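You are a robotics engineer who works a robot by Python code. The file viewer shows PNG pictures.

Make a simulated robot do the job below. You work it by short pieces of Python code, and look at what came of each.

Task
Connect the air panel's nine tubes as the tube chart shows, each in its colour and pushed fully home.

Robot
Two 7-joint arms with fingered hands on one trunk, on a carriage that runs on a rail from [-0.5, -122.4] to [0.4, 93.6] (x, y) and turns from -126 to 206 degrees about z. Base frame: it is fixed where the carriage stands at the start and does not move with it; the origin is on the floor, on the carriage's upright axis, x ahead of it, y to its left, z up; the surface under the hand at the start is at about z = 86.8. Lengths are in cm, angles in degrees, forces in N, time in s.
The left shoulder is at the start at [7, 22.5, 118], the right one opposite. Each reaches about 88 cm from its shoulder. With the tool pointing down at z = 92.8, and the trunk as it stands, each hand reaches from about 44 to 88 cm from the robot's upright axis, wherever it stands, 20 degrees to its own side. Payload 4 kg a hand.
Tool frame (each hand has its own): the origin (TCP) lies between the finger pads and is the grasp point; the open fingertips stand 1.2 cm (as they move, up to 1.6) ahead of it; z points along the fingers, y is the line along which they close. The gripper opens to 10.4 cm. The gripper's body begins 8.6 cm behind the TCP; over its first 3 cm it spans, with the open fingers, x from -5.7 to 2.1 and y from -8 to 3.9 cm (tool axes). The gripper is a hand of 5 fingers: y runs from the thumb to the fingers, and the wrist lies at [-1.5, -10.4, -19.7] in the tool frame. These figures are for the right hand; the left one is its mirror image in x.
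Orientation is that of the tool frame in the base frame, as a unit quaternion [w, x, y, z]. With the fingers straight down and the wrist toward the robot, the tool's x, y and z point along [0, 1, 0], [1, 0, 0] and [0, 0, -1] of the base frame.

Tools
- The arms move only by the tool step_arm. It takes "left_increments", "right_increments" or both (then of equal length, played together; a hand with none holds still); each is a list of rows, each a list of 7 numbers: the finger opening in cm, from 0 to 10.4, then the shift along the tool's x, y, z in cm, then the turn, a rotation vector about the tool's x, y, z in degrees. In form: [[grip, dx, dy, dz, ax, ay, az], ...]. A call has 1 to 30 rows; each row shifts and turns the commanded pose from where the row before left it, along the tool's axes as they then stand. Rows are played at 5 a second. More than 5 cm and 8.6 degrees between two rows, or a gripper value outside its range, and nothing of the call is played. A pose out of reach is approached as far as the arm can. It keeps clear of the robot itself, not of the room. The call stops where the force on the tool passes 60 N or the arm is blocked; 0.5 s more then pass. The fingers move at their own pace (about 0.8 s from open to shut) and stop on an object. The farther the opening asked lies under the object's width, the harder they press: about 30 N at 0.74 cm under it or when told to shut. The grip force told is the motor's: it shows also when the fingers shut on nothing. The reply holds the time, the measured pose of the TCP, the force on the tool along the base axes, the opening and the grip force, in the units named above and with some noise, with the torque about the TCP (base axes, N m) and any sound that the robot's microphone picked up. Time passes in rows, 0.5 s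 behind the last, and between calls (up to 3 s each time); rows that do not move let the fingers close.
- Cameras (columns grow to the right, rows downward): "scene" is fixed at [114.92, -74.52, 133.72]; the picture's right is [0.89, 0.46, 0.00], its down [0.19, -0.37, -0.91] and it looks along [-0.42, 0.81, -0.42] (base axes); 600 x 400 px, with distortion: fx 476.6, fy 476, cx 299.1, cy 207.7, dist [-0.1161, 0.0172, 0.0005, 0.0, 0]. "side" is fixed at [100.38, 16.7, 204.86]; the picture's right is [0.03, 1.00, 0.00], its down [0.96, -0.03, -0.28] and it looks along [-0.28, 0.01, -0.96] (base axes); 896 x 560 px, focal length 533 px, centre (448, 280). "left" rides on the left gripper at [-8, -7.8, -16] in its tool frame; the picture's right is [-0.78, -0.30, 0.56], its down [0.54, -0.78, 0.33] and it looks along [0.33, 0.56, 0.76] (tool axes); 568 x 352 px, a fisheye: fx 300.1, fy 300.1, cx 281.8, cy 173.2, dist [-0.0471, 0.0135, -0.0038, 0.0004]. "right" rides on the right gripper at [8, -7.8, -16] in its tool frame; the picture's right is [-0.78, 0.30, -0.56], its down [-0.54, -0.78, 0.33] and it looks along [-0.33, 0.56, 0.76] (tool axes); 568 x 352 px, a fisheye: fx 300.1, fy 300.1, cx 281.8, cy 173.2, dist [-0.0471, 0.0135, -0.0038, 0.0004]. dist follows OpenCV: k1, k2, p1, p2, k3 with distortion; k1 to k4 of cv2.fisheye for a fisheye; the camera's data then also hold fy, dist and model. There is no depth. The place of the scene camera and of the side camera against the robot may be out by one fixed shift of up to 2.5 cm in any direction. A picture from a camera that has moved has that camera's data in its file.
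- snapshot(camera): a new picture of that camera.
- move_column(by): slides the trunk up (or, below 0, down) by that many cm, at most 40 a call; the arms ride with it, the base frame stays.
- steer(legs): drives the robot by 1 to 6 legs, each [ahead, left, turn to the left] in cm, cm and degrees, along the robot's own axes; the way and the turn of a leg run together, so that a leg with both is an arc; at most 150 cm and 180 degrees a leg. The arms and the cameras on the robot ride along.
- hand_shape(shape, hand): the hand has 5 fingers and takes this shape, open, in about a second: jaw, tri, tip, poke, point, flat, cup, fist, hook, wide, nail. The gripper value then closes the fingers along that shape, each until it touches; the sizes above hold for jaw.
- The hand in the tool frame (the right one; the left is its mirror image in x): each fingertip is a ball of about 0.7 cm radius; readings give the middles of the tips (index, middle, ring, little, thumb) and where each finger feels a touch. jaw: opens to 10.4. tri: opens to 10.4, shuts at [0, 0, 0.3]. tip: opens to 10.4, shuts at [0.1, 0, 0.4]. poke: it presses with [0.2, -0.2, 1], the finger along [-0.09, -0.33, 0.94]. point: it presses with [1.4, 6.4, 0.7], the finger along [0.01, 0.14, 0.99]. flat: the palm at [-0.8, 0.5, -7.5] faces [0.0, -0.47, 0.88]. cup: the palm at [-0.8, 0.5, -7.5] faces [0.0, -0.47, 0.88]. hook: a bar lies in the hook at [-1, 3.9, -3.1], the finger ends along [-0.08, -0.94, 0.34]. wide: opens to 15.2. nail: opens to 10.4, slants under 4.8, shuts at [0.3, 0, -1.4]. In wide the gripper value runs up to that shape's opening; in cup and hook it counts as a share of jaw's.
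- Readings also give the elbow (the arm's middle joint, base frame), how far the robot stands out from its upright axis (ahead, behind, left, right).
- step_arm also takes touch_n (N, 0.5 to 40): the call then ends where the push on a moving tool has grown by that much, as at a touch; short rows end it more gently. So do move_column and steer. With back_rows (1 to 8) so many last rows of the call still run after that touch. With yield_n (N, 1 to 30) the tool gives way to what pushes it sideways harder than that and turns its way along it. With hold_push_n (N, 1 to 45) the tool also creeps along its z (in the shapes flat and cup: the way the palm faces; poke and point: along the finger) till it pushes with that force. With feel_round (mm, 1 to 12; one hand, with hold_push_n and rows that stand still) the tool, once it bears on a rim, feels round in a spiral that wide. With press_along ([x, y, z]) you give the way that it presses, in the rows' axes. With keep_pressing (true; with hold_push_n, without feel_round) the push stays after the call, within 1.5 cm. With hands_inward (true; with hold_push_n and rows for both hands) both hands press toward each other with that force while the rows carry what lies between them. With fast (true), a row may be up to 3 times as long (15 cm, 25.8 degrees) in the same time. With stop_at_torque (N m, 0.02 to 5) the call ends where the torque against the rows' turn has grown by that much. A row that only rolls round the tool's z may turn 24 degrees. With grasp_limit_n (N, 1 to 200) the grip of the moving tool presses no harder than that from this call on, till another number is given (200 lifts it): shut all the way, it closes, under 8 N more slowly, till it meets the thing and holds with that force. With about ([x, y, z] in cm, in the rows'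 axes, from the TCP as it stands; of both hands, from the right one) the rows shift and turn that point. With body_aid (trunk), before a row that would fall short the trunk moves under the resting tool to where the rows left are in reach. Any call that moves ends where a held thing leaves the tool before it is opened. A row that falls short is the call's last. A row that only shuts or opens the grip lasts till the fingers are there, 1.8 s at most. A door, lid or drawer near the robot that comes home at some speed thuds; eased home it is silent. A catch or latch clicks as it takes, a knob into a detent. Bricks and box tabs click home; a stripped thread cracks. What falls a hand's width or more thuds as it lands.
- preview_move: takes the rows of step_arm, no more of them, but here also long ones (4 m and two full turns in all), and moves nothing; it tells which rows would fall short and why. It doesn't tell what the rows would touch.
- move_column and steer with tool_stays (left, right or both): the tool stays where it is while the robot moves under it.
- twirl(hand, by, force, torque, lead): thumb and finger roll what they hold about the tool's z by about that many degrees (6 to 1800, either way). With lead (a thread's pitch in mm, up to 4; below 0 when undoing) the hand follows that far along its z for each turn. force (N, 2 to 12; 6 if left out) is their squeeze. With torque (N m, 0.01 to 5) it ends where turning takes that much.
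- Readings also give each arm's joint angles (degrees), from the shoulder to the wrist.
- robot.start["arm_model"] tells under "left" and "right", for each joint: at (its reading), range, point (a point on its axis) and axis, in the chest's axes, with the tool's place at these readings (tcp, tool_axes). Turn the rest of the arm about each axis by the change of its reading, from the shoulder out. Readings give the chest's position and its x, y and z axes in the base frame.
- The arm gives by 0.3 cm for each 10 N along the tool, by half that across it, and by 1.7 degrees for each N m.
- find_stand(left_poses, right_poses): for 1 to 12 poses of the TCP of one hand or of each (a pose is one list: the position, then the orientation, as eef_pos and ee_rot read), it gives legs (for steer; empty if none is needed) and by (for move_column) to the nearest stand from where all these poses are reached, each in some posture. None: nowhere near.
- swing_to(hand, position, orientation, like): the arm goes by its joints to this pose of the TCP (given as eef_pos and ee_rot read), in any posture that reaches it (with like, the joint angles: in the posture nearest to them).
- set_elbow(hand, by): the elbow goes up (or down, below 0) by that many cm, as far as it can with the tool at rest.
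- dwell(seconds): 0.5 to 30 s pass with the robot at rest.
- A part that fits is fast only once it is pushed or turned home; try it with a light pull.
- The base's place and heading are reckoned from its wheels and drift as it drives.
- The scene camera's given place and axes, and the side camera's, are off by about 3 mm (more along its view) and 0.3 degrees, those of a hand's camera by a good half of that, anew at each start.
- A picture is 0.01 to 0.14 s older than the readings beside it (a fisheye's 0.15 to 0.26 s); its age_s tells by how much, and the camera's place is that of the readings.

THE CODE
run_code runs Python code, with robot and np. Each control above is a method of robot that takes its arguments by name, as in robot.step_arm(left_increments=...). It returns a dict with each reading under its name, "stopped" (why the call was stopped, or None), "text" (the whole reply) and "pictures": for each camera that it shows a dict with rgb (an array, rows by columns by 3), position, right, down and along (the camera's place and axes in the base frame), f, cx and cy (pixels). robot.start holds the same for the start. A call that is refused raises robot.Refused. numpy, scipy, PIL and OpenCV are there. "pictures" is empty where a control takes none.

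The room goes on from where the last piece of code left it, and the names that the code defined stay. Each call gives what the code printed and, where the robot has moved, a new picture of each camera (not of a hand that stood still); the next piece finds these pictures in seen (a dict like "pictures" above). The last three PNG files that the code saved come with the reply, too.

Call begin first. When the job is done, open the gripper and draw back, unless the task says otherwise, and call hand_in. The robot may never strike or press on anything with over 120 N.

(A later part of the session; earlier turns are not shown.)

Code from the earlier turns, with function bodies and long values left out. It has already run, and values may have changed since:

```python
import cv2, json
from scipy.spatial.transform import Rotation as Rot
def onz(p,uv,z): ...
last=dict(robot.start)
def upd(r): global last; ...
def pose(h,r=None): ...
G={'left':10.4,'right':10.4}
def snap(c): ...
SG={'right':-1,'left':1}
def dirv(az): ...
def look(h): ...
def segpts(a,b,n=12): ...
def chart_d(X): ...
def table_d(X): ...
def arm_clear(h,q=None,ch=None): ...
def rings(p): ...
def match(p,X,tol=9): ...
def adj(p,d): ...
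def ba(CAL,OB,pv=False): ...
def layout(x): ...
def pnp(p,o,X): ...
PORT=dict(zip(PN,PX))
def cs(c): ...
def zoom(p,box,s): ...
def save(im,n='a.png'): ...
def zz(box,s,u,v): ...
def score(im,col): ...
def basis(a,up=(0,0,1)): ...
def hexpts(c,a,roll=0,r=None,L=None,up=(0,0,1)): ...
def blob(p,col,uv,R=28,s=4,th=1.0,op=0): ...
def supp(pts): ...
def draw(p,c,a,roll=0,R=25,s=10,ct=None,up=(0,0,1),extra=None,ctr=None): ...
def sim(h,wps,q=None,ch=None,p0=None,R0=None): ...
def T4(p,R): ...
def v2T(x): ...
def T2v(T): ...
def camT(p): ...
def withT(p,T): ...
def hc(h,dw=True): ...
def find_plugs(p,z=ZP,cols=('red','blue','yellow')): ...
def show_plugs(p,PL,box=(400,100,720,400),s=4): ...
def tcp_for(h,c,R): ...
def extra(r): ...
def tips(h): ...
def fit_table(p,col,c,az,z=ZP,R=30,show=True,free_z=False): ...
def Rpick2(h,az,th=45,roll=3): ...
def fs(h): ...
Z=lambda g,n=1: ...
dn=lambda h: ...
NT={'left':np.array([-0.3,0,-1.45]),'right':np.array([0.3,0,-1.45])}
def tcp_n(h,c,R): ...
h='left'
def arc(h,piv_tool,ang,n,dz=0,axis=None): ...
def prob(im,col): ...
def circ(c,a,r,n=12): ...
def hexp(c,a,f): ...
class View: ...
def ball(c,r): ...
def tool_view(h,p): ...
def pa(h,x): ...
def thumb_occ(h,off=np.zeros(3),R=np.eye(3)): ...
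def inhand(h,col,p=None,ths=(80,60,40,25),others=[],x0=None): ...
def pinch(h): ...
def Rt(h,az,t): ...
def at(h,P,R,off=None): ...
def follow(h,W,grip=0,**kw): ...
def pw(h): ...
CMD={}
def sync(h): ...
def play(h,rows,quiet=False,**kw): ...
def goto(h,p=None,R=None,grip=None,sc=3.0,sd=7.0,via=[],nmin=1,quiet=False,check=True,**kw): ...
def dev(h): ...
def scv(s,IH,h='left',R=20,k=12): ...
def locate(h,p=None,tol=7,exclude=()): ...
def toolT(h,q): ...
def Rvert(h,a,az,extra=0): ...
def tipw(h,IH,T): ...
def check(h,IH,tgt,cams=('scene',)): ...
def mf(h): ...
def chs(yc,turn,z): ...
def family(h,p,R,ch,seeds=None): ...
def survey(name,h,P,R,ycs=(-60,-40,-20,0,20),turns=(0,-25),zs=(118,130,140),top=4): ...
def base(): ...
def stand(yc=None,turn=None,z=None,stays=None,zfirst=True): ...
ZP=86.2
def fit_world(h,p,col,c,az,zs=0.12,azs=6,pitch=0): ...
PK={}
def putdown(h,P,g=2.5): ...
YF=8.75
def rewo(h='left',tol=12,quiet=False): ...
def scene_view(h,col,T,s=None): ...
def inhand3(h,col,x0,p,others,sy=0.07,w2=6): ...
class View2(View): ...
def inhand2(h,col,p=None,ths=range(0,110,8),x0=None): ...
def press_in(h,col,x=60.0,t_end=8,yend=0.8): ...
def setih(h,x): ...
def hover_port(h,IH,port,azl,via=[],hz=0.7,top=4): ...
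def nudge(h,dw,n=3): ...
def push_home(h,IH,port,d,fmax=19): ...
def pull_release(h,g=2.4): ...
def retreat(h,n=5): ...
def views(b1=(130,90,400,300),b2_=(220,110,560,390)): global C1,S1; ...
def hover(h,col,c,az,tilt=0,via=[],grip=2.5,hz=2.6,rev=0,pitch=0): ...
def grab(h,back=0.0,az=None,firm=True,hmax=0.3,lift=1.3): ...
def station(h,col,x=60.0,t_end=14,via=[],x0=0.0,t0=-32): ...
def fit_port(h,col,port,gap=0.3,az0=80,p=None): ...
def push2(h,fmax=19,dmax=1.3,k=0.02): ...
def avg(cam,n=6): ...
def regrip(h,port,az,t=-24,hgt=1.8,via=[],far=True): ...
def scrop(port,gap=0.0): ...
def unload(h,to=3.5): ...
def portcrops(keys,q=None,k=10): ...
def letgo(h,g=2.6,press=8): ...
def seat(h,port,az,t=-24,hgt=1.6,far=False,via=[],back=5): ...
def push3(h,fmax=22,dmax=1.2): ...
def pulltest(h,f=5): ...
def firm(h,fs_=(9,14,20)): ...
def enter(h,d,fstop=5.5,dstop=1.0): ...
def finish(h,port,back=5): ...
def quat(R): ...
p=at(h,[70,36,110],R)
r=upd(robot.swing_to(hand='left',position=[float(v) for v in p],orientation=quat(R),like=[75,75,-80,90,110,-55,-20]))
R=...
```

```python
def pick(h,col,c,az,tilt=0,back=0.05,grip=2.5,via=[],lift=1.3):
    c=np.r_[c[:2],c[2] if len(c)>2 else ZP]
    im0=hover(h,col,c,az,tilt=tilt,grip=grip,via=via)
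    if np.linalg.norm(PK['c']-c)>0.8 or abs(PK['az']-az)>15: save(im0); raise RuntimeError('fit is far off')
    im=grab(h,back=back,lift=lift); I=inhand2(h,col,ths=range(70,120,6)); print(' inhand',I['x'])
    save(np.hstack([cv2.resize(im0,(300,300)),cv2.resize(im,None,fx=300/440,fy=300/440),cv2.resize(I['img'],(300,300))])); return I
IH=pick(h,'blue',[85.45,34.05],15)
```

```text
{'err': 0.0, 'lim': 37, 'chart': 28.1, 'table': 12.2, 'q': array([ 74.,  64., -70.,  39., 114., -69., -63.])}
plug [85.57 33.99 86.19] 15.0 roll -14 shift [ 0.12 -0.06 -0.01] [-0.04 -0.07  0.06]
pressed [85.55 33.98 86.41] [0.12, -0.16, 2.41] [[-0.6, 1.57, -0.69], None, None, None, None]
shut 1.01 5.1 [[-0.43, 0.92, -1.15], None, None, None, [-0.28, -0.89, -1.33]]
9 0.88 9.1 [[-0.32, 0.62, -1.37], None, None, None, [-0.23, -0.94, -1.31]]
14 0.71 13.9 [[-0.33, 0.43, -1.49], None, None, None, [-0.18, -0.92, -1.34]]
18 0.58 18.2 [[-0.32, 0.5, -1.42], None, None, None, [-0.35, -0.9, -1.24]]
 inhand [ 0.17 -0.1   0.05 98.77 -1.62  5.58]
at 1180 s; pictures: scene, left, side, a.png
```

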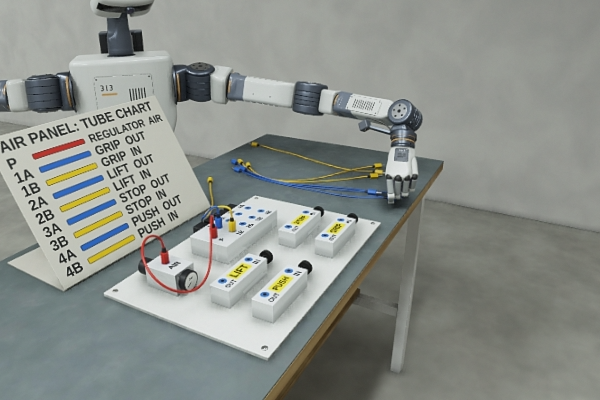

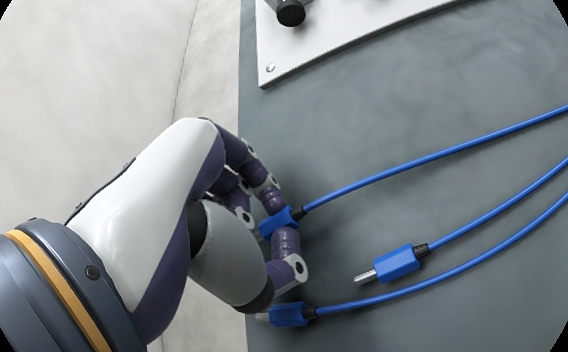

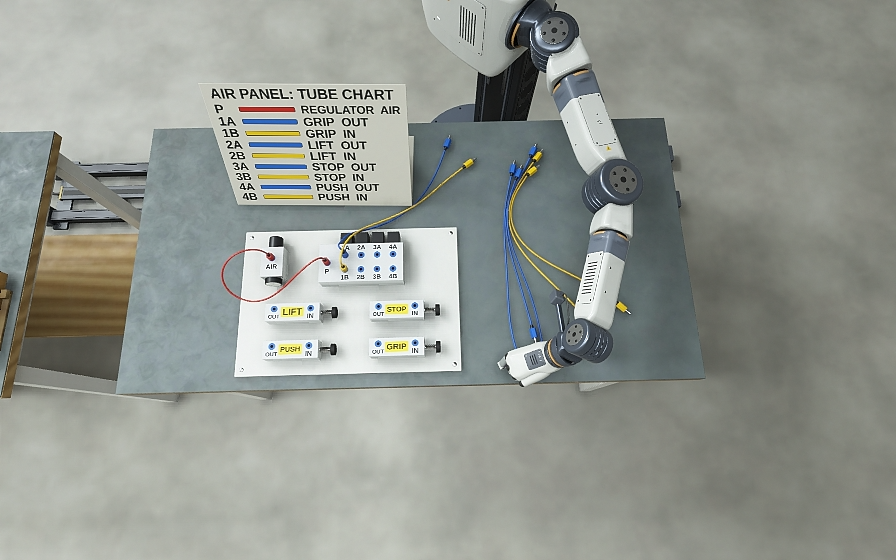

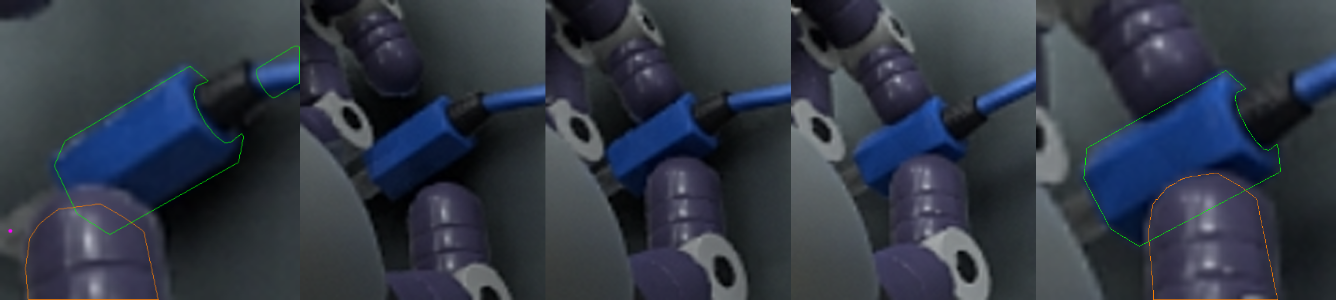

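```python
def station(h,col,x=60.0,t_end=14,via=[],x0=0.0,t0=-32,more=1):
    R1=Rt(h,90,t0); R2=Rt(h,90,t_end); off=NT[h]; s=1.72-x0; ims=[]
    def P_(phi): f=np.radians(phi); return np.array([x,YF+s*np.sin(f)+0.35*np.cos(f),90.36-(s*np.cos(f)-0.35*np.sin(f))])
    def stage(nm,fit=True):
        if fit: I=inhand2(h,col,ths=range(8,108,8)); im=I['img']; xx=I['x']
        else: im=zoom(look(h),(250,190,314,254),5); xx=None; I=None
        F=last[h+'_mean force']; print(' ',nm,pw(h),F,last[h+'_grip_width'],xx); ims.append(cv2.resize(im,(300,300)))
        if last[h+'_grip_width']<0.3 or (fit and I['x'][1]>0.45): save(np.hstack(ims)); raise RuntimeError('plug is slipping')
        return I
    goto(h,at(h,[x,YF+3,93.5],R1,off),R1,via=via,sc=2,sd=6)
    goto(h,at(h,P_(66)+[0,0.5,0.9],R1,off),R1,sc=1); rewo(h); play(h,Z(0,2),grasp_limit_n=6,quiet=True)
    W=[(at(h,P_(f),R1,off),R1) for f in(66,56,46)]
    r=goto(h,*W[-1],via=W[:-1],sc=0.2,touch_n=5,quiet=True); I=stage('arc')
    Rm=Rt(h,90,-8); r=goto(h,at(h,P_(40),Rm,off),Rm,sc=0.2,sd=3,touch_n=5,quiet=True); I=stage('mid')
    r=goto(h,at(h,P_(34),R2,off),R2,sc=0.2,sd=3,touch_n=5,quiet=True); stage('lean',False)
    for k in range(more):
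        if np.linalg.norm(last[h+'_mean force'])>2.8 or I['x'][1]>0.15: break
        goto(h,CMD[h][0]+[0,-0.13,-0.03],sc=0.07); stage('more',False)
    goto(h,CMD[h][0]+[0,0.9,0.4],sc=0.5); play(h,Z(0,3),grasp_limit_n=12,quiet=True); play(h,Z(0,3),grasp_limit_n=20,quiet=True)
    R3=Rt(h,90,-10); goto(h,at(h,[x+1,YF+4.5,95.5],R3),R3,via=[(CMD[h][0]+[0,1.5,2],CMD[h][1])],sc=1.5,sd=5)
    IH=inhand2(h,col,ths=range(8,70,6)); print(' inhand',IH['x'],IH['tip'],last[h+'_grip_width'],last.get(h+'_touch')); ims.append(cv2.resize(IH['img'],(300,300)))
    save(np.hstack(ims)); return IH
R=Rt(h,35,0); goto(h,at(h,[74,27,93],R),R,via=[(CMD[h][0]+[-1,0,4],CMD[h][1])],sc=1.5,sd=4)
stand(15,-25,120,stays='left'); print(pw(h),last[h+'_grip_width'],last['left_joint angles'])
R=Rt(h,70,-8); goto(h,at(h,[66,20,94],R),R,sc=1.5,sd=4)
stand(4,-25,124,stays='left'); print(pw(h),last[h+'_grip_width'],last['left_joint angles']); rewo(h)
IH=station(h,'blue',via=[(at(h,[62,17,94],Rt(h,92,-20)),Rt(h,92,-20))],x0=IH['x'][0])
```

```text
stand [  0.05  14.83 -24.9 ] [  0.18  15.02 119.98] clear (21.8, 18.7) (29.1, 36.7) elbow [42.13, 53.31, 114.34]
[73.93 27.63 92.89] 0.58 [66.4, 65.1, -70.5, 76.3, 96.3, -51.5, -25.8]
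stand [  0.17   4.27 -24.9 ] [  0.14   4.13 123.81] clear (16.0, 19.3) (30.1, 39.8) elbow [35.63, 49.2, 120.62]
[65.68 20.06 93.98] 0.58 [58.7, 81.3, -75.5, 104.2, 64.6, -40.3, 40.4]
rewo n 10 e 0.06 d [-0.08 -0.03 -0.08] dev [ 0.02  0.   -0.01] WO [ 0.04  0.07 -0.48]
rewo n 10 e 0.09 d [-0.02  0.12  0.08] dev [-0.05 -0.05  0.05] WO [ 0.02  0.2  -0.4 ]
  arc [59.86 10.15 89.37] [-0.81, 2.04, 0.97] 0.71 [ 0.25 -0.17  0.17 70.03 -1.54 10.7 ]
  mid [59.77 10.22 89.4 ] [0.43, 0.86, 0.59] 0.66 [ 0.02  0.11  0.13 47.02 -3.19  4.11]
  lean [59.93  9.91 89.08] [0.28, 1.75, 0.95] 0.67 None
  more [59.96  9.76 89.12] [-0.3, 2.86, 1.04] 0.66 None
  >> ['stopped in row 7 (left hand): the held thing left the tool; the commanded pose is now the measured one']
Traceback (most recent call last):
  File "code121", line 27, in <module>
    IH=station(h,'blue',via=[(at(h,[62,17,94],Rt(h,92,-20)),Rt(h,92,-20))],x0=IH['x'][0])
  File "code121", line 20, in station
    R3=Rt(h,90,-10); goto(h,at(h,[x+1,YF+4.5,95.5],R3),R3,via=[(CMD[h][0]+[0,1.5,2],CMD[h][1])],sc=1.5,sd=5)
                     ~~~~^^^^^^^^^^^^^^^^^^^^^^^^^^^^^^^^^^^^^^^^^^^^^^^^^^^^^^^^^^^^^^^^^^^^^^^^^^^^^^^^^^^
  File "code46", line 22, in goto
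    if r['stopped'] and 'left the tool' in r['stopped']: raise RuntimeError('lost the held thing')
                                                         ^^^^^^^^^^^^^^^^^^^^^^^^^^^^^^^^^^^^^^^^^
RuntimeError: lost the held thing
at 1220 s; pictures: scene, right, left, side
```

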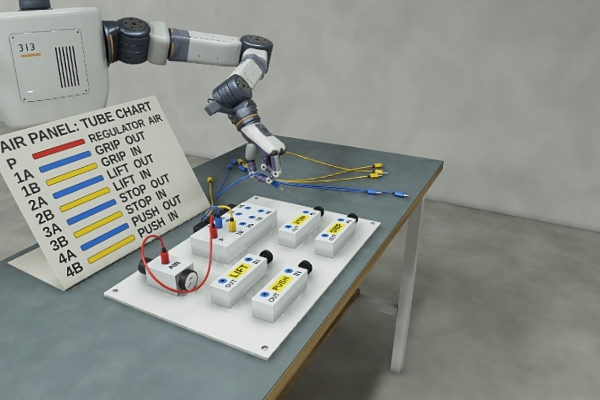

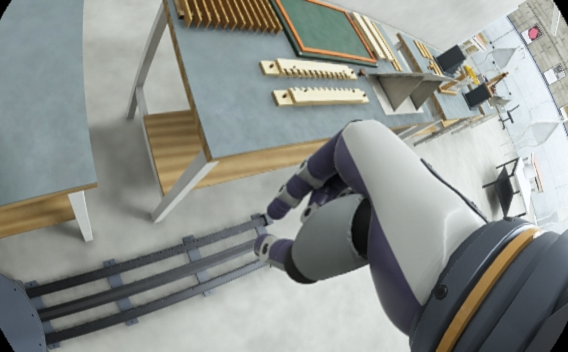

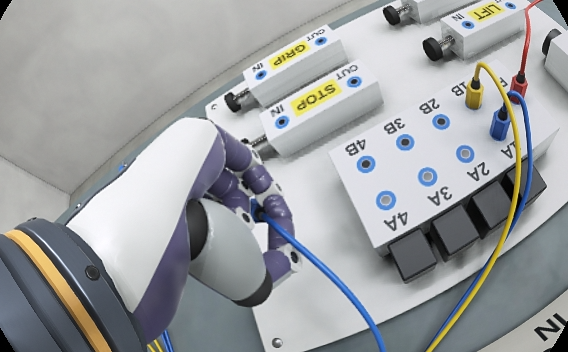

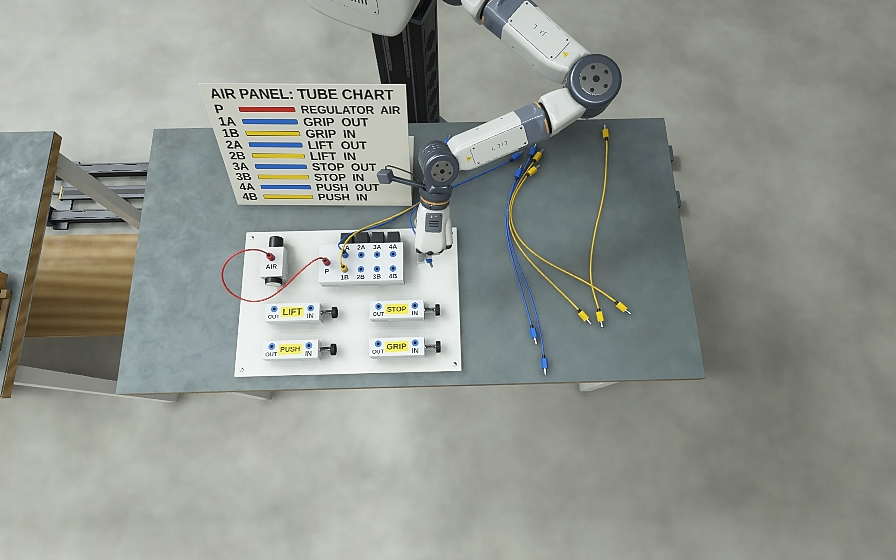

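```python
print(mf(h),last[h+'_grip_width'],last.get(h+'_touch'),pw(h)); a=zoom(look(h),(210,150,320,280),4); Ca=avg('scene',3); b=zoom(Ca,(245,145,300,210),8)
save(np.hstack([a,b]))
```

```text
[ 0.14 -0.07  0.34] 0.02 None [60.94 13.12 95.01]
at 1223 s; pictures: scene, side, a.png
```

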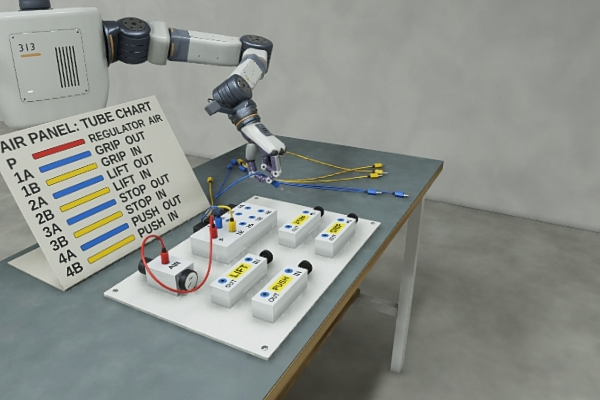

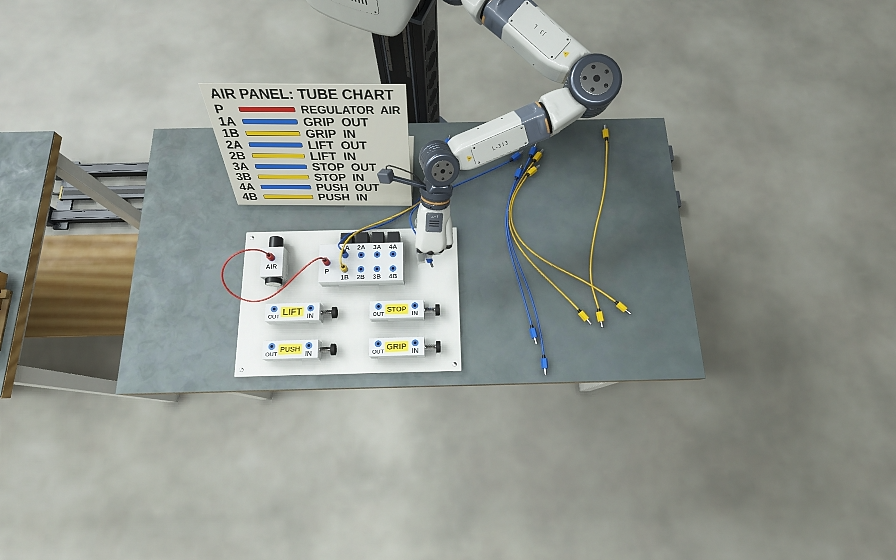

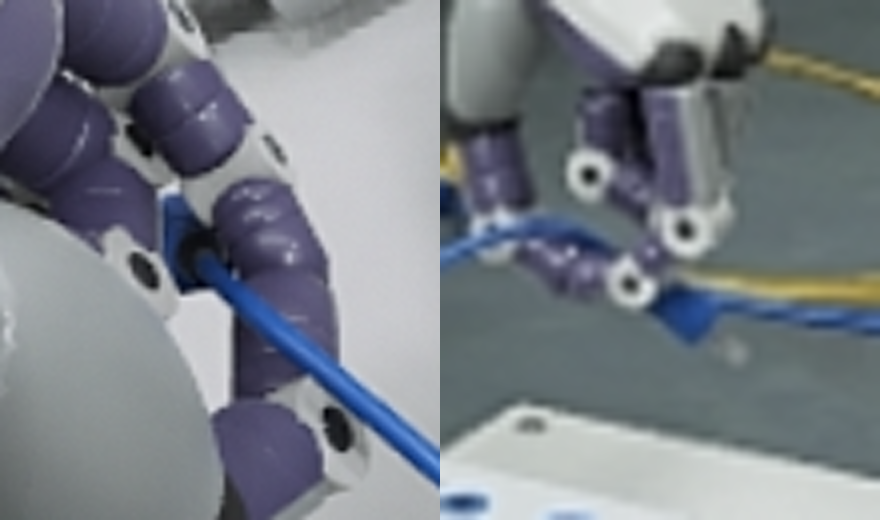

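```python
R=Rt(h,85,-5); goto(h,at(h,[62,16,91],R),R,sc=0.8,sd=3); goto(h,at(h,[66,27,90.3],R),R,sc=0.8)
goto(h,at(h,[66,27,87.0],R),R,sc=0.4,touch_n=2); im=zoom(look(h),(190,130,350,300),3)
play(h,Z(4.0,4),quiet=True); goto(h,CMD[h][0]+[0,0,6],sc=0.8); im2=zoom(look(h),(190,130,350,300),3); save(np.hstack([im,im2]))
```

```text
at 1237 s; pictures: scene, left, side, a.png
```

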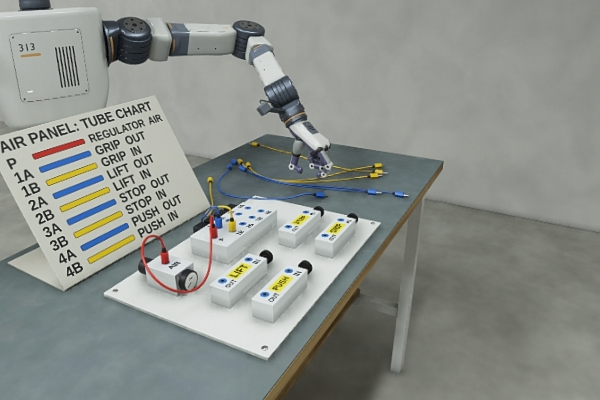

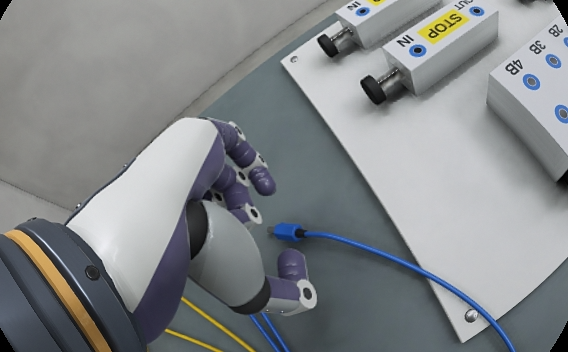

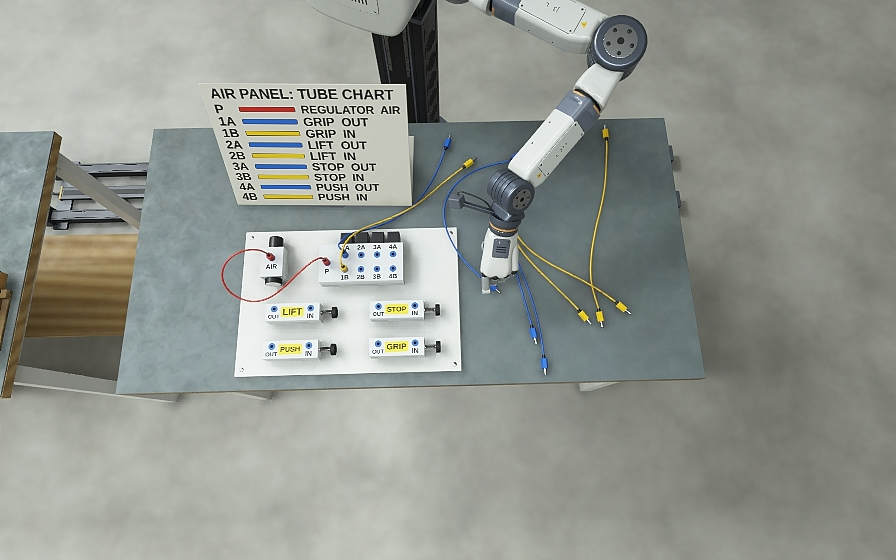

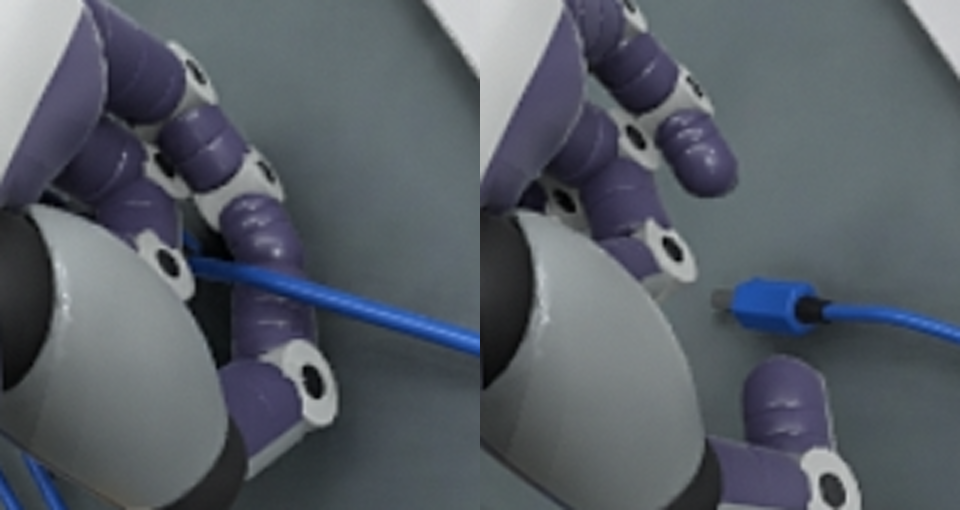

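```python
def from_px(q,c_uv,boot_uv,z=ZP):
    X=onz(q,np.array([c_uv,boot_uv],float),z); v=X[0]-X[1]; return X[0],float(np.degrees(np.arctan2(v[1],v[0])))
q=rewo(h); c,az=from_px(q,(287,232),(302,234)); print(c,az)
def station(h,col,x=60.0,via=[],x0=0.0,t0=-32,want=48):
    R1=Rt(h,90,t0); off=NT[h]; s=1.72-x0; ims=[]
    def P_(phi): f=np.radians(phi); return np.array([x,YF+s*np.sin(f)+0.35*np.cos(f),90.36-(s*np.cos(f)-0.35*np.sin(f))])
    def stage(nm,fit=True):
        if fit: I=inhand2(h,col,ths=range(28,108,8)); im=I['img']; xx=I['x']
        else: im=zoom(look(h),(250,190,314,254),5); xx=None; I=None
        F=last[h+'_mean force']; print(' ',nm,pw(h),F,last[h+'_grip_width'],xx); ims.append(cv2.resize(im,(300,300)))
        if last[h+'_grip_width']<0.3: save(np.hstack(ims)); raise RuntimeError('plug is slipping')
        return I
    goto(h,at(h,[x,YF+3,93.5],R1,off),R1,via=via,sc=2,sd=6)
    goto(h,at(h,P_(66)+[0,0.5,0.9],R1,off),R1,sc=1); rewo(h); play(h,Z(0,2),grasp_limit_n=6,quiet=True)
    W=[(at(h,P_(f),R1,off),R1) for f in(66,56,46)]
    r=goto(h,*W[-1],via=W[:-1],sc=0.2,touch_n=5,quiet=True); I=stage('arc')
    for ph,t in((42,-15),(40,-7),(37,2),(34,12)):
        if (I['x'][3]<want and I['x'][1]>-0.15) or I['x'][1]>0.25: break
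        Rm=Rt(h,90,t); goto(h,at(h,P_(ph),Rm,off),Rm,sc=0.2,sd=3,touch_n=5,quiet=True)
        if t>10: stage('lean',False)
        else: I=stage('t%d'%t)
    goto(h,CMD[h][0]+[0,0.9,0.4],sc=0.5); play(h,Z(0,3),grasp_limit_n=11,quiet=True); play(h,Z(0,3),grasp_limit_n=16,quiet=True)
    R3=Rt(h,90,-15); goto(h,at(h,[x+1,YF+4.5,95.5],R3),R3,via=[(CMD[h][0]+[0,1.5,2],CMD[h][1])],sc=1.5,sd=5)
    IH=inhand2(h,col,ths=range(8,70,6)); print(' inhand',IH['x'],IH['tip'],last[h+'_grip_width'],last.get(h+'_touch')); ims.append(cv2.resize(IH['img'],(300,300)))
    save(np.hstack(ims),'b.png'); return IH
IH=pick(h,'blue',c,az)
```

```text
rewo n 5 e 0.04 d [-0.19 -0.13 -0.03] dev [ 0.05  0.08 -0.04] WO [-0.17  0.06 -0.43]
[68.13 29.17 86.2 ] 51.13321593416321
{'err': 0.001, 'lim': 42, 'chart': 16.2, 'table': 12.2, 'q': array([ 49.,  80., -76.,  84.,  99., -28., -19.])}
plug [67.81 28.92 86.17] 58.0 roll -20 shift [-0.32 -0.25 -0.03] [-0.45  0.02 -0.13]
pressed [68.11 29.04 86.35] [-0.14, -0.26, 2.32] [[-0.57, 1.58, -0.59], None, None, None, [-0.24, -2.01, -0.7]]
shut 0.9 5.3 [[-0.52, 0.48, -1.24], None, None, None, [-0.23, -1.04, -1.6]]
9 0.61 9.1 [[-0.51, 0.37, -1.36], None, None, None, [-0.3, -0.88, -1.42]]
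14 0.51 14.1 [[-0.42, 0.38, -1.31], None, None, None, [-0.32, -0.83, -1.56]]
18 0.51 18.0 [[-0.4, 0.37, -1.41], None, None, None, [-0.29, -0.9, -1.51]]
 inhand [-0.24  0.21  0.14 84.5  -1.71  3.1 ]
at 1255 s; pictures: scene, left, side, a.png
```

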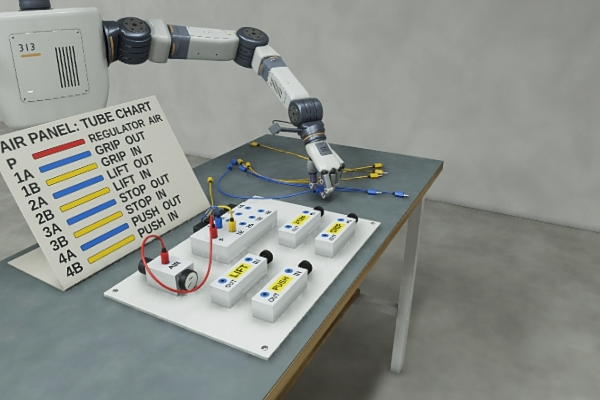

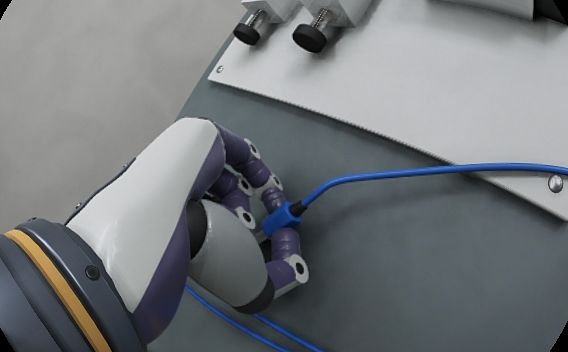

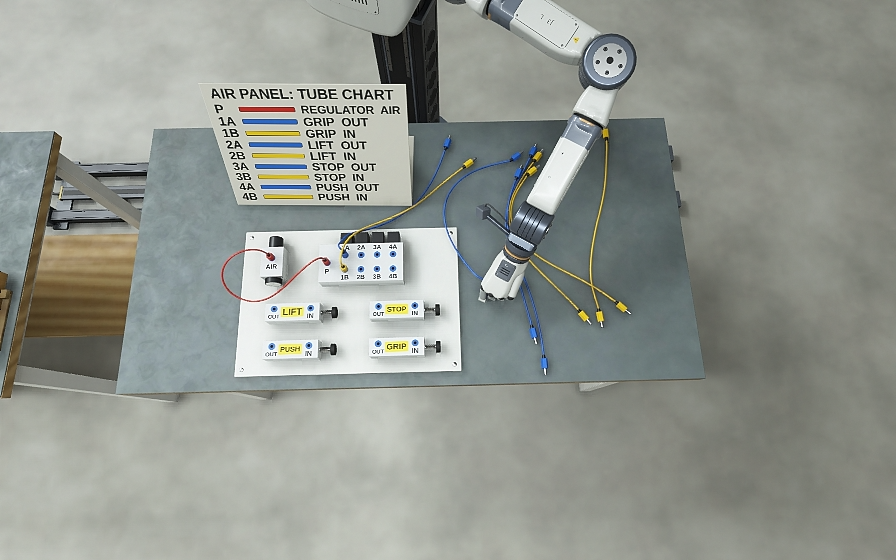

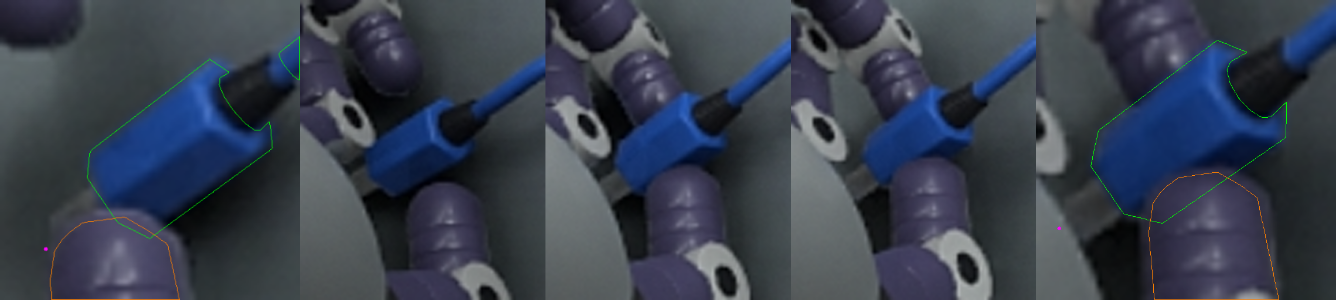

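```python
def grab(h,back=0.0,az=None,firm=True,hmax=0.3,lift=1.3,up=0.15):
    c,col=PK['c'],PK['col']; az=PK['az'] if az is None else az; R=Rt(h,az-180*PK['rev'],PK['tilt'])
    p=at(h,c-dirv(az)*back+[0,0,0.12],R)
    goto(h,p+[0,0,0.9],R,sc=0.8)
    r=goto(h,p+[0,0,-0.5],R,sc=0.15,touch_n=2,quiet=True)
    g=G[h]; play(h,Z(g,5),hold_push_n=3,press_along=dn(h),quiet=True); zc=pose(h)[0][2]; tch=last.get(h+'_touch') or [None]*5
    both=tch[0] is not None and tch[4] is not None; print('pressed',pw(h),'both' if both else tch)
    if pw(h)[2]>c[2]+0.12+hmax: save(zoom(snap(h),(235,170,325,280),4)); raise RuntimeError('fingers stand too high')
    u=up if both else max(0,up-0.08)
    if u>0.03:
        sync(h); goto(h,np.r_[p[:2],zc+u+0.5],R,sc=0.6); goto(h,np.r_[p[:2],zc+u],R,sc=0.3)
        for k in range(3):
            e=np.r_[p[:2],zc+u]-pose(h)[0]
            if abs(e[2])<0.06 and np.linalg.norm(e[:2])<0.15: break
            goto(h,CMD[h][0]+0.8*e,R,sc=0.3)
        ims=[zoom(snap(h),(235,170,325,280),4)]
        play(h,Z(0,6),grasp_limit_n=5,quiet=True)
    else:
        ims=[zoom(snap(h),(235,170,325,280),4)]
        play(h,Z(0,6),hold_push_n=3,press_along=dn(h),grasp_limit_n=5,quiet=True)
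    print('shut up',round(pose(h)[0][2]-zc,2),last[h+'_grip_width'],last.get(h+'_touch'))
    ims.append(zoom(look(h),(235,170,325,280),4))
    goto(h,CMD[h][0]+[0,0,lift],sc=0.7)
    if firm:
        lg=[]
        for f_,n in((9,8),(14,8),(18,8)):
            r=play(h,Z(0,n),grasp_limit_n=f_,quiet=True); lg.append(last[h+'_grip_width'])
            if r['stopped'] or last[h+'_grip_width']<0.3: break
        print(' w',lg,last.get(h+'_touch'))
    ims.append(zoom(look(h),(235,170,325,280),4)); return np.hstack(ims)
def pick(h,col,c,az,tilt=0,back=0.05,grip=2.5,via=[],lift=1.3,up=0.15):
    c=np.r_[c[:2],c[2] if len(c)>2 else ZP]
    im0=hover(h,col,c,az,tilt=tilt,grip=grip,via=via)
    if np.linalg.norm(PK['c']-c)>0.8 or abs(PK['az']-az)>15: save(im0); raise RuntimeError('fit is far off')
    im=grab(h,back=back,lift=lift,up=up); I=inhand2(h,col,ths=range(70,120,6)); print(' inhand',I['x'])
    save(np.hstack([cv2.resize(im0,(300,300)),cv2.resize(im,None,fx=300/440,fy=300/440),cv2.resize(I['img'],(300,300))])); return I
c=np.r_[pw(h)[:2],ZP]; az=PK['az']
putdown(h,c+[0,0,0.15])
IH=pick(h,'blue',c-dirv(az)*0.2,az,back=0.2,up=0.22)
```

```text
down at [67.4  28.88 86.17]
{'err': 0.0, 'lim': 50, 'chart': 16.2, 'table': 12.2, 'q': array([ 52.,  81., -80.,  89.,  84., -26.,   1.])}
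plug [67.8  28.23 86.27] 64.0 roll -26 shift [ 0.2  -0.46  0.07] [-0.03  0.07 -0.03]
pressed [67.88 28.15 86.35] [[-0.61, 1.61, -0.69], None, None, None, None]
shut up 0.05 0.96 [[-0.42, 0.61, -1.24], None, None, None, [-0.28, -0.76, -1.51]]
 w [0.78, 0.73, 0.68] [[-0.26, 0.5, -1.26], None, None, None, [-0.26, -0.78, -1.49]]
 inhand [ 0.33 -0.11  0.09 97.39 -1.25 -5.24]
at 1279 s; pictures: scene, left, side, a.png
```

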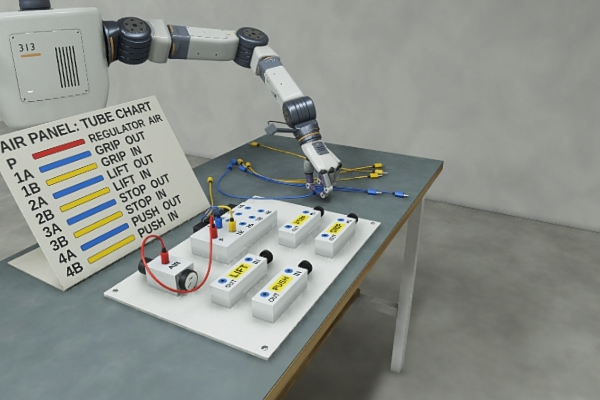

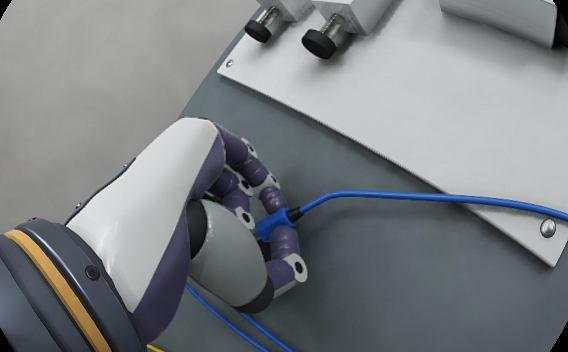

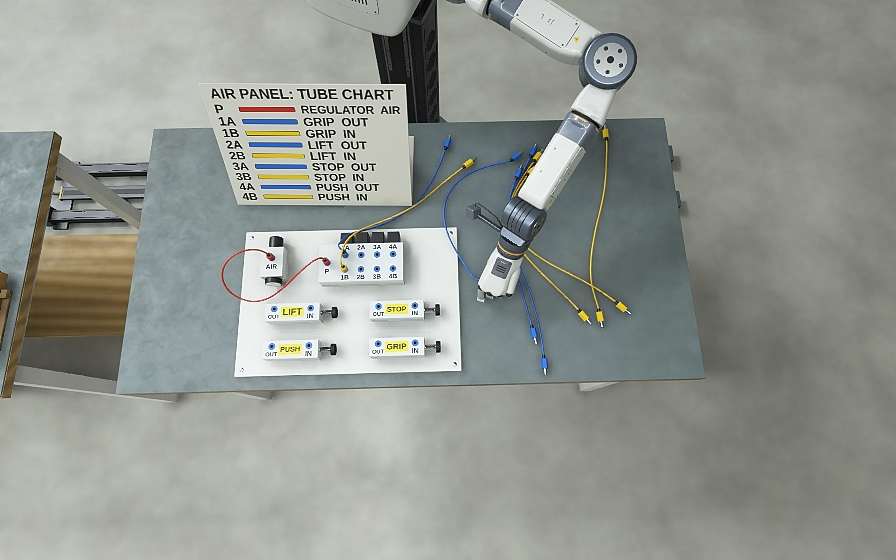

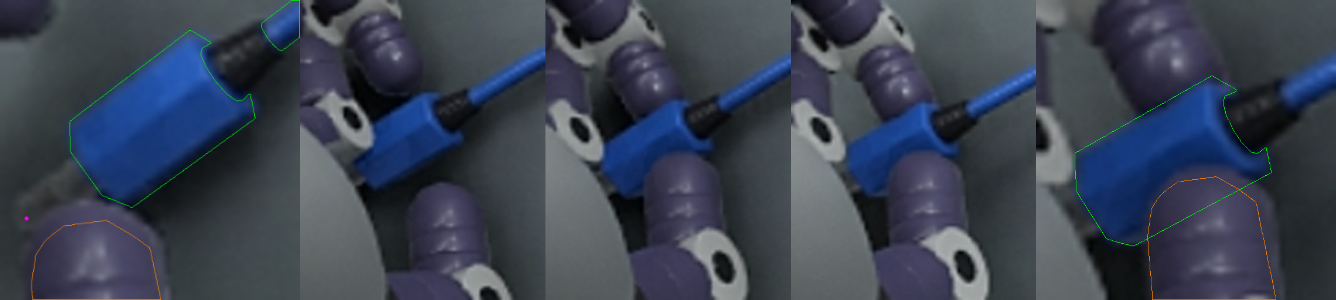

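```python
IH=station(h,'blue',via=[(CMD[h][0]+[0,0,4],CMD[h][1]),(at(h,[63,18,94],Rt(h,92,-20)),Rt(h,92,-20))],x0=IH['x'][0])
```

```text
rewo n 9 e 0.09 d [ 0.11  0.09 -0.05] dev [ 0.02 -0.01 -0.05] WO [-0.06  0.15 -0.48]
  arc [59.63 10.07 89.6 ] [0.33, 2.08, 2.24] 0.68 [ 0.35 -0.05  0.17 72.95 -3.06  5.18]
  t-15 [59.69 10.18 89.58] [0.25, 3.11, 0.72] 0.67 [ 0.39 -0.06  0.18 58.71 -3.21  8.76]
  t-7 [59.7   9.96 89.56] [0.14, 2.58, 1.73] 0.67 [ 0.4   0.05  0.16 50.25 -2.67  2.66]
  t2 [59.61  9.98 89.56] [-0.8, 2.53, 0.84] 0.67 [ 0.46  0.11  0.18 43.93 -1.31 -2.76]
 inhand [ 0.37  0.16  0.19 52.55 -3.63  4.62] [ 2.09 -0.18  0.28] 0.57 [[-0.28, 0.57, -1.32], None, None, None, [-0.24, -0.79, -1.44]]
at 1297 s; pictures: scene, left, side, b.png
```

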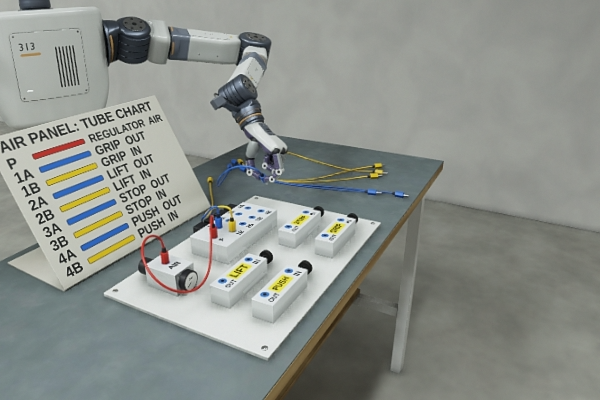

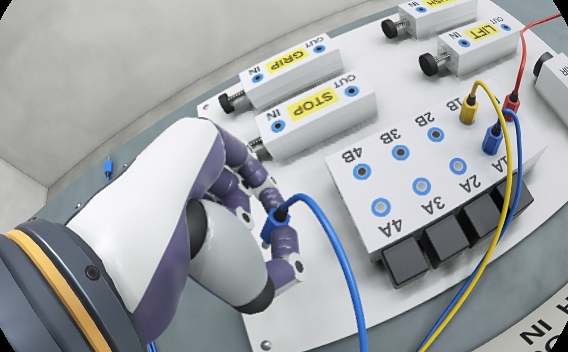

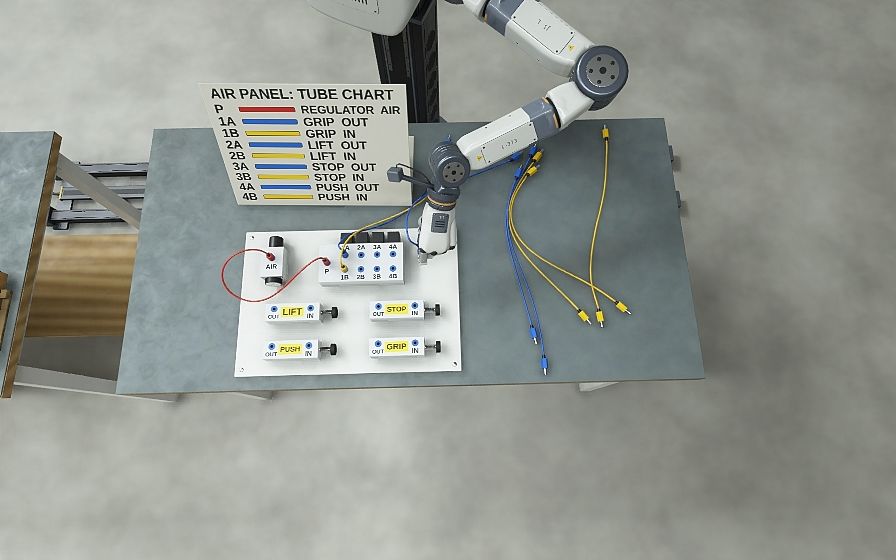

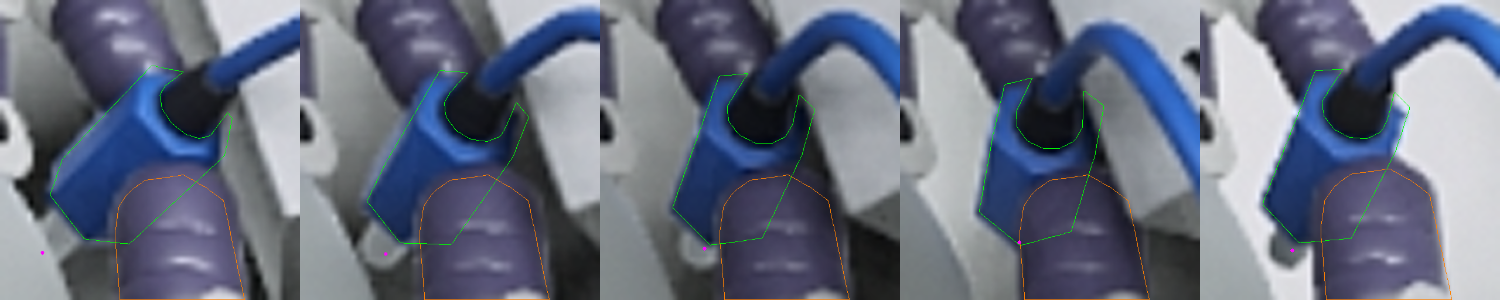

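```python
def hover_port(h,IH,port,azl,via=[],hz=0.7,top=4,thmax=48):
    tgt=PORT[port]; R=Rvert(h,IH['a'],azl); ex=IH['x'][3]-thmax
    if ex>0: R=R@Rot.from_rotvec([0,np.radians(SG[h]*ex),0]).as_matrix()
    print(' hand tilt',round(float(np.degrees(np.arccos(-R[2,2]))),1))
    p=at(h,tgt,R,IH['tip'])
    s=sim(h,list(via)+[(p+[0,0,top],R),(p-[0,0,1.5],R)]); print(s)
    if s['err']>0.03: raise RuntimeError('unreachable')
    goto(h,p+[0,0,hz+0.5],R,via=list(via)+[(p+[0,0,top],R)],sc=1.5,sd=5)
    pic=hc(h); q,n,e=locate(h,pic); T=toolT(h,q); d=tipw(h,IH,T)-tgt; print(' n',n,'d',d)
    goto(h,CMD[h][0]-d+[0,0,hz],sc=0.3)
    d,n,im=check(h,IH,tgt); print(' n',n,'d',d,last[h+'_ft_force'],last[h+'_grip_width']); return d,im
play(h,Z(0,2),grasp_limit_n=19,quiet=True)
R=Rt(h,75,-35); goto(h,at(h,[72,1,99],R),R,via=[(at(h,[63,11,99],R),R)],sc=1.2,sd=5)
R=Rt(h,88,-46); goto(h,at(h,[62,2,98],R),R,sc=1.2,sd=5); rewo(h)
IH=inhand2(h,'blue',x0=IH['x']); print(IH['x']); save(np.hstack([IH['img'],scv(avg('scene',3),IH,R=16,k=16)]))
```

```text
rewo n 5 e 0.07 d [-0.12  0.03  0.18] dev [ 0.14  0.09 -0.23] WO [-0.18  0.19 -0.3 ]
[ 0.54  0.08  0.19 53.45 -3.6   4.36]
at 1305 s; pictures: scene, left, side, a.png
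```

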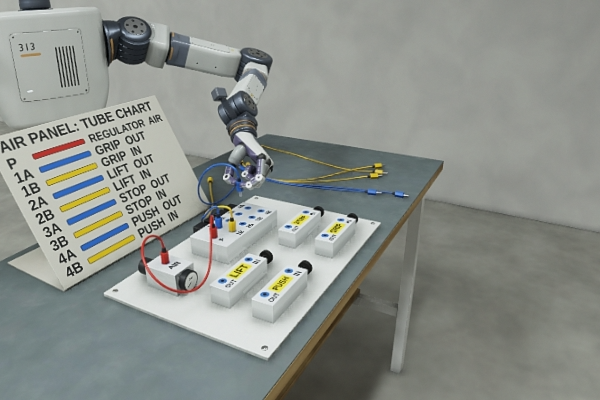

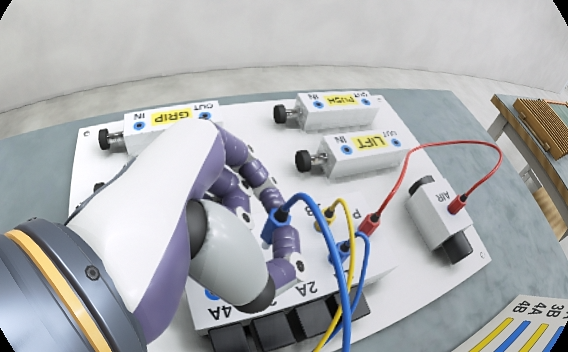

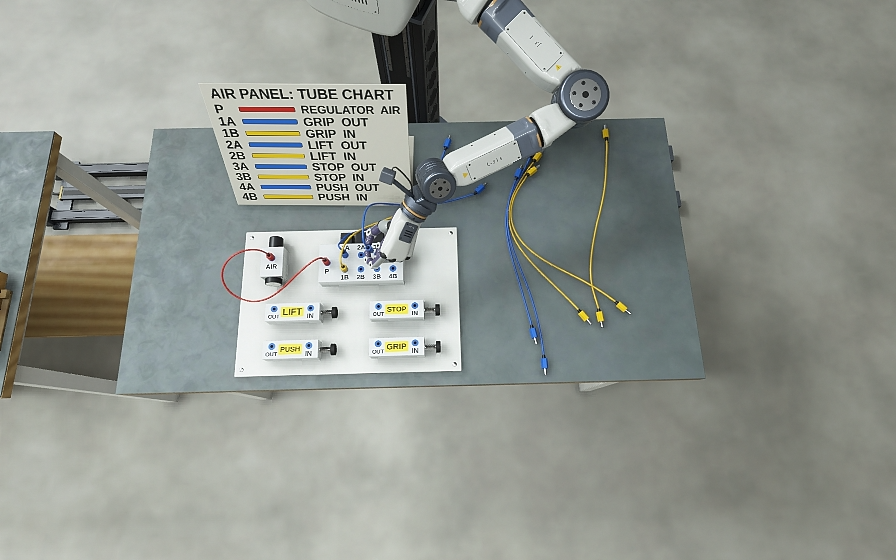

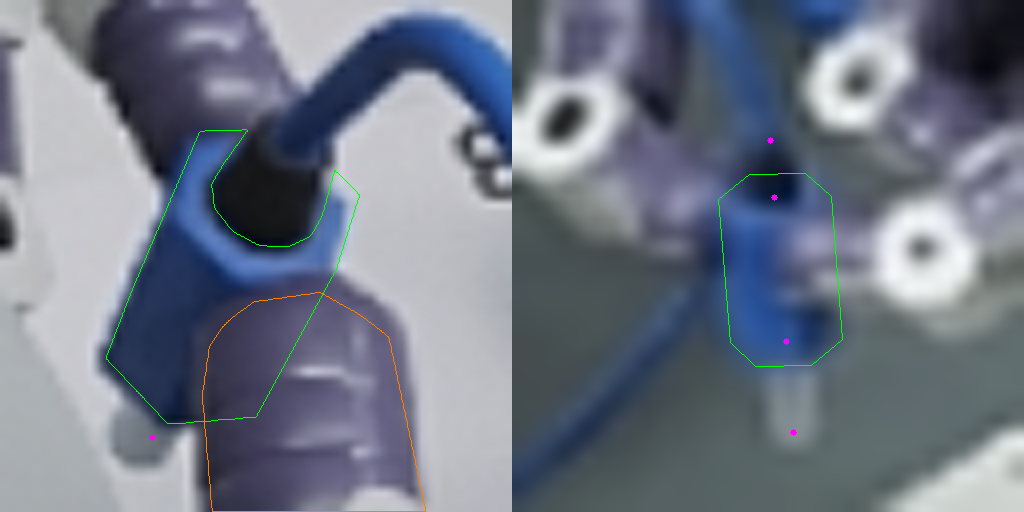

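```python
d,im=hover_port(h,IH,'2A',90,top=3); save(im)
```

```text
hand tilt 48.1
{'err': 0.001, 'lim': 29, 'chart': 5.0, 'table': 9.6, 'q': array([ 34.,  60., -60., 110.,  10., -32., 118.])}
 n 6 d [-0.1  -0.11  1.19]
 n 4 d [0.04 0.06 0.79] [-0.4, -0.2, 0.2] 0.52
at 1308 s; pictures: scene, left, side, a.png
```

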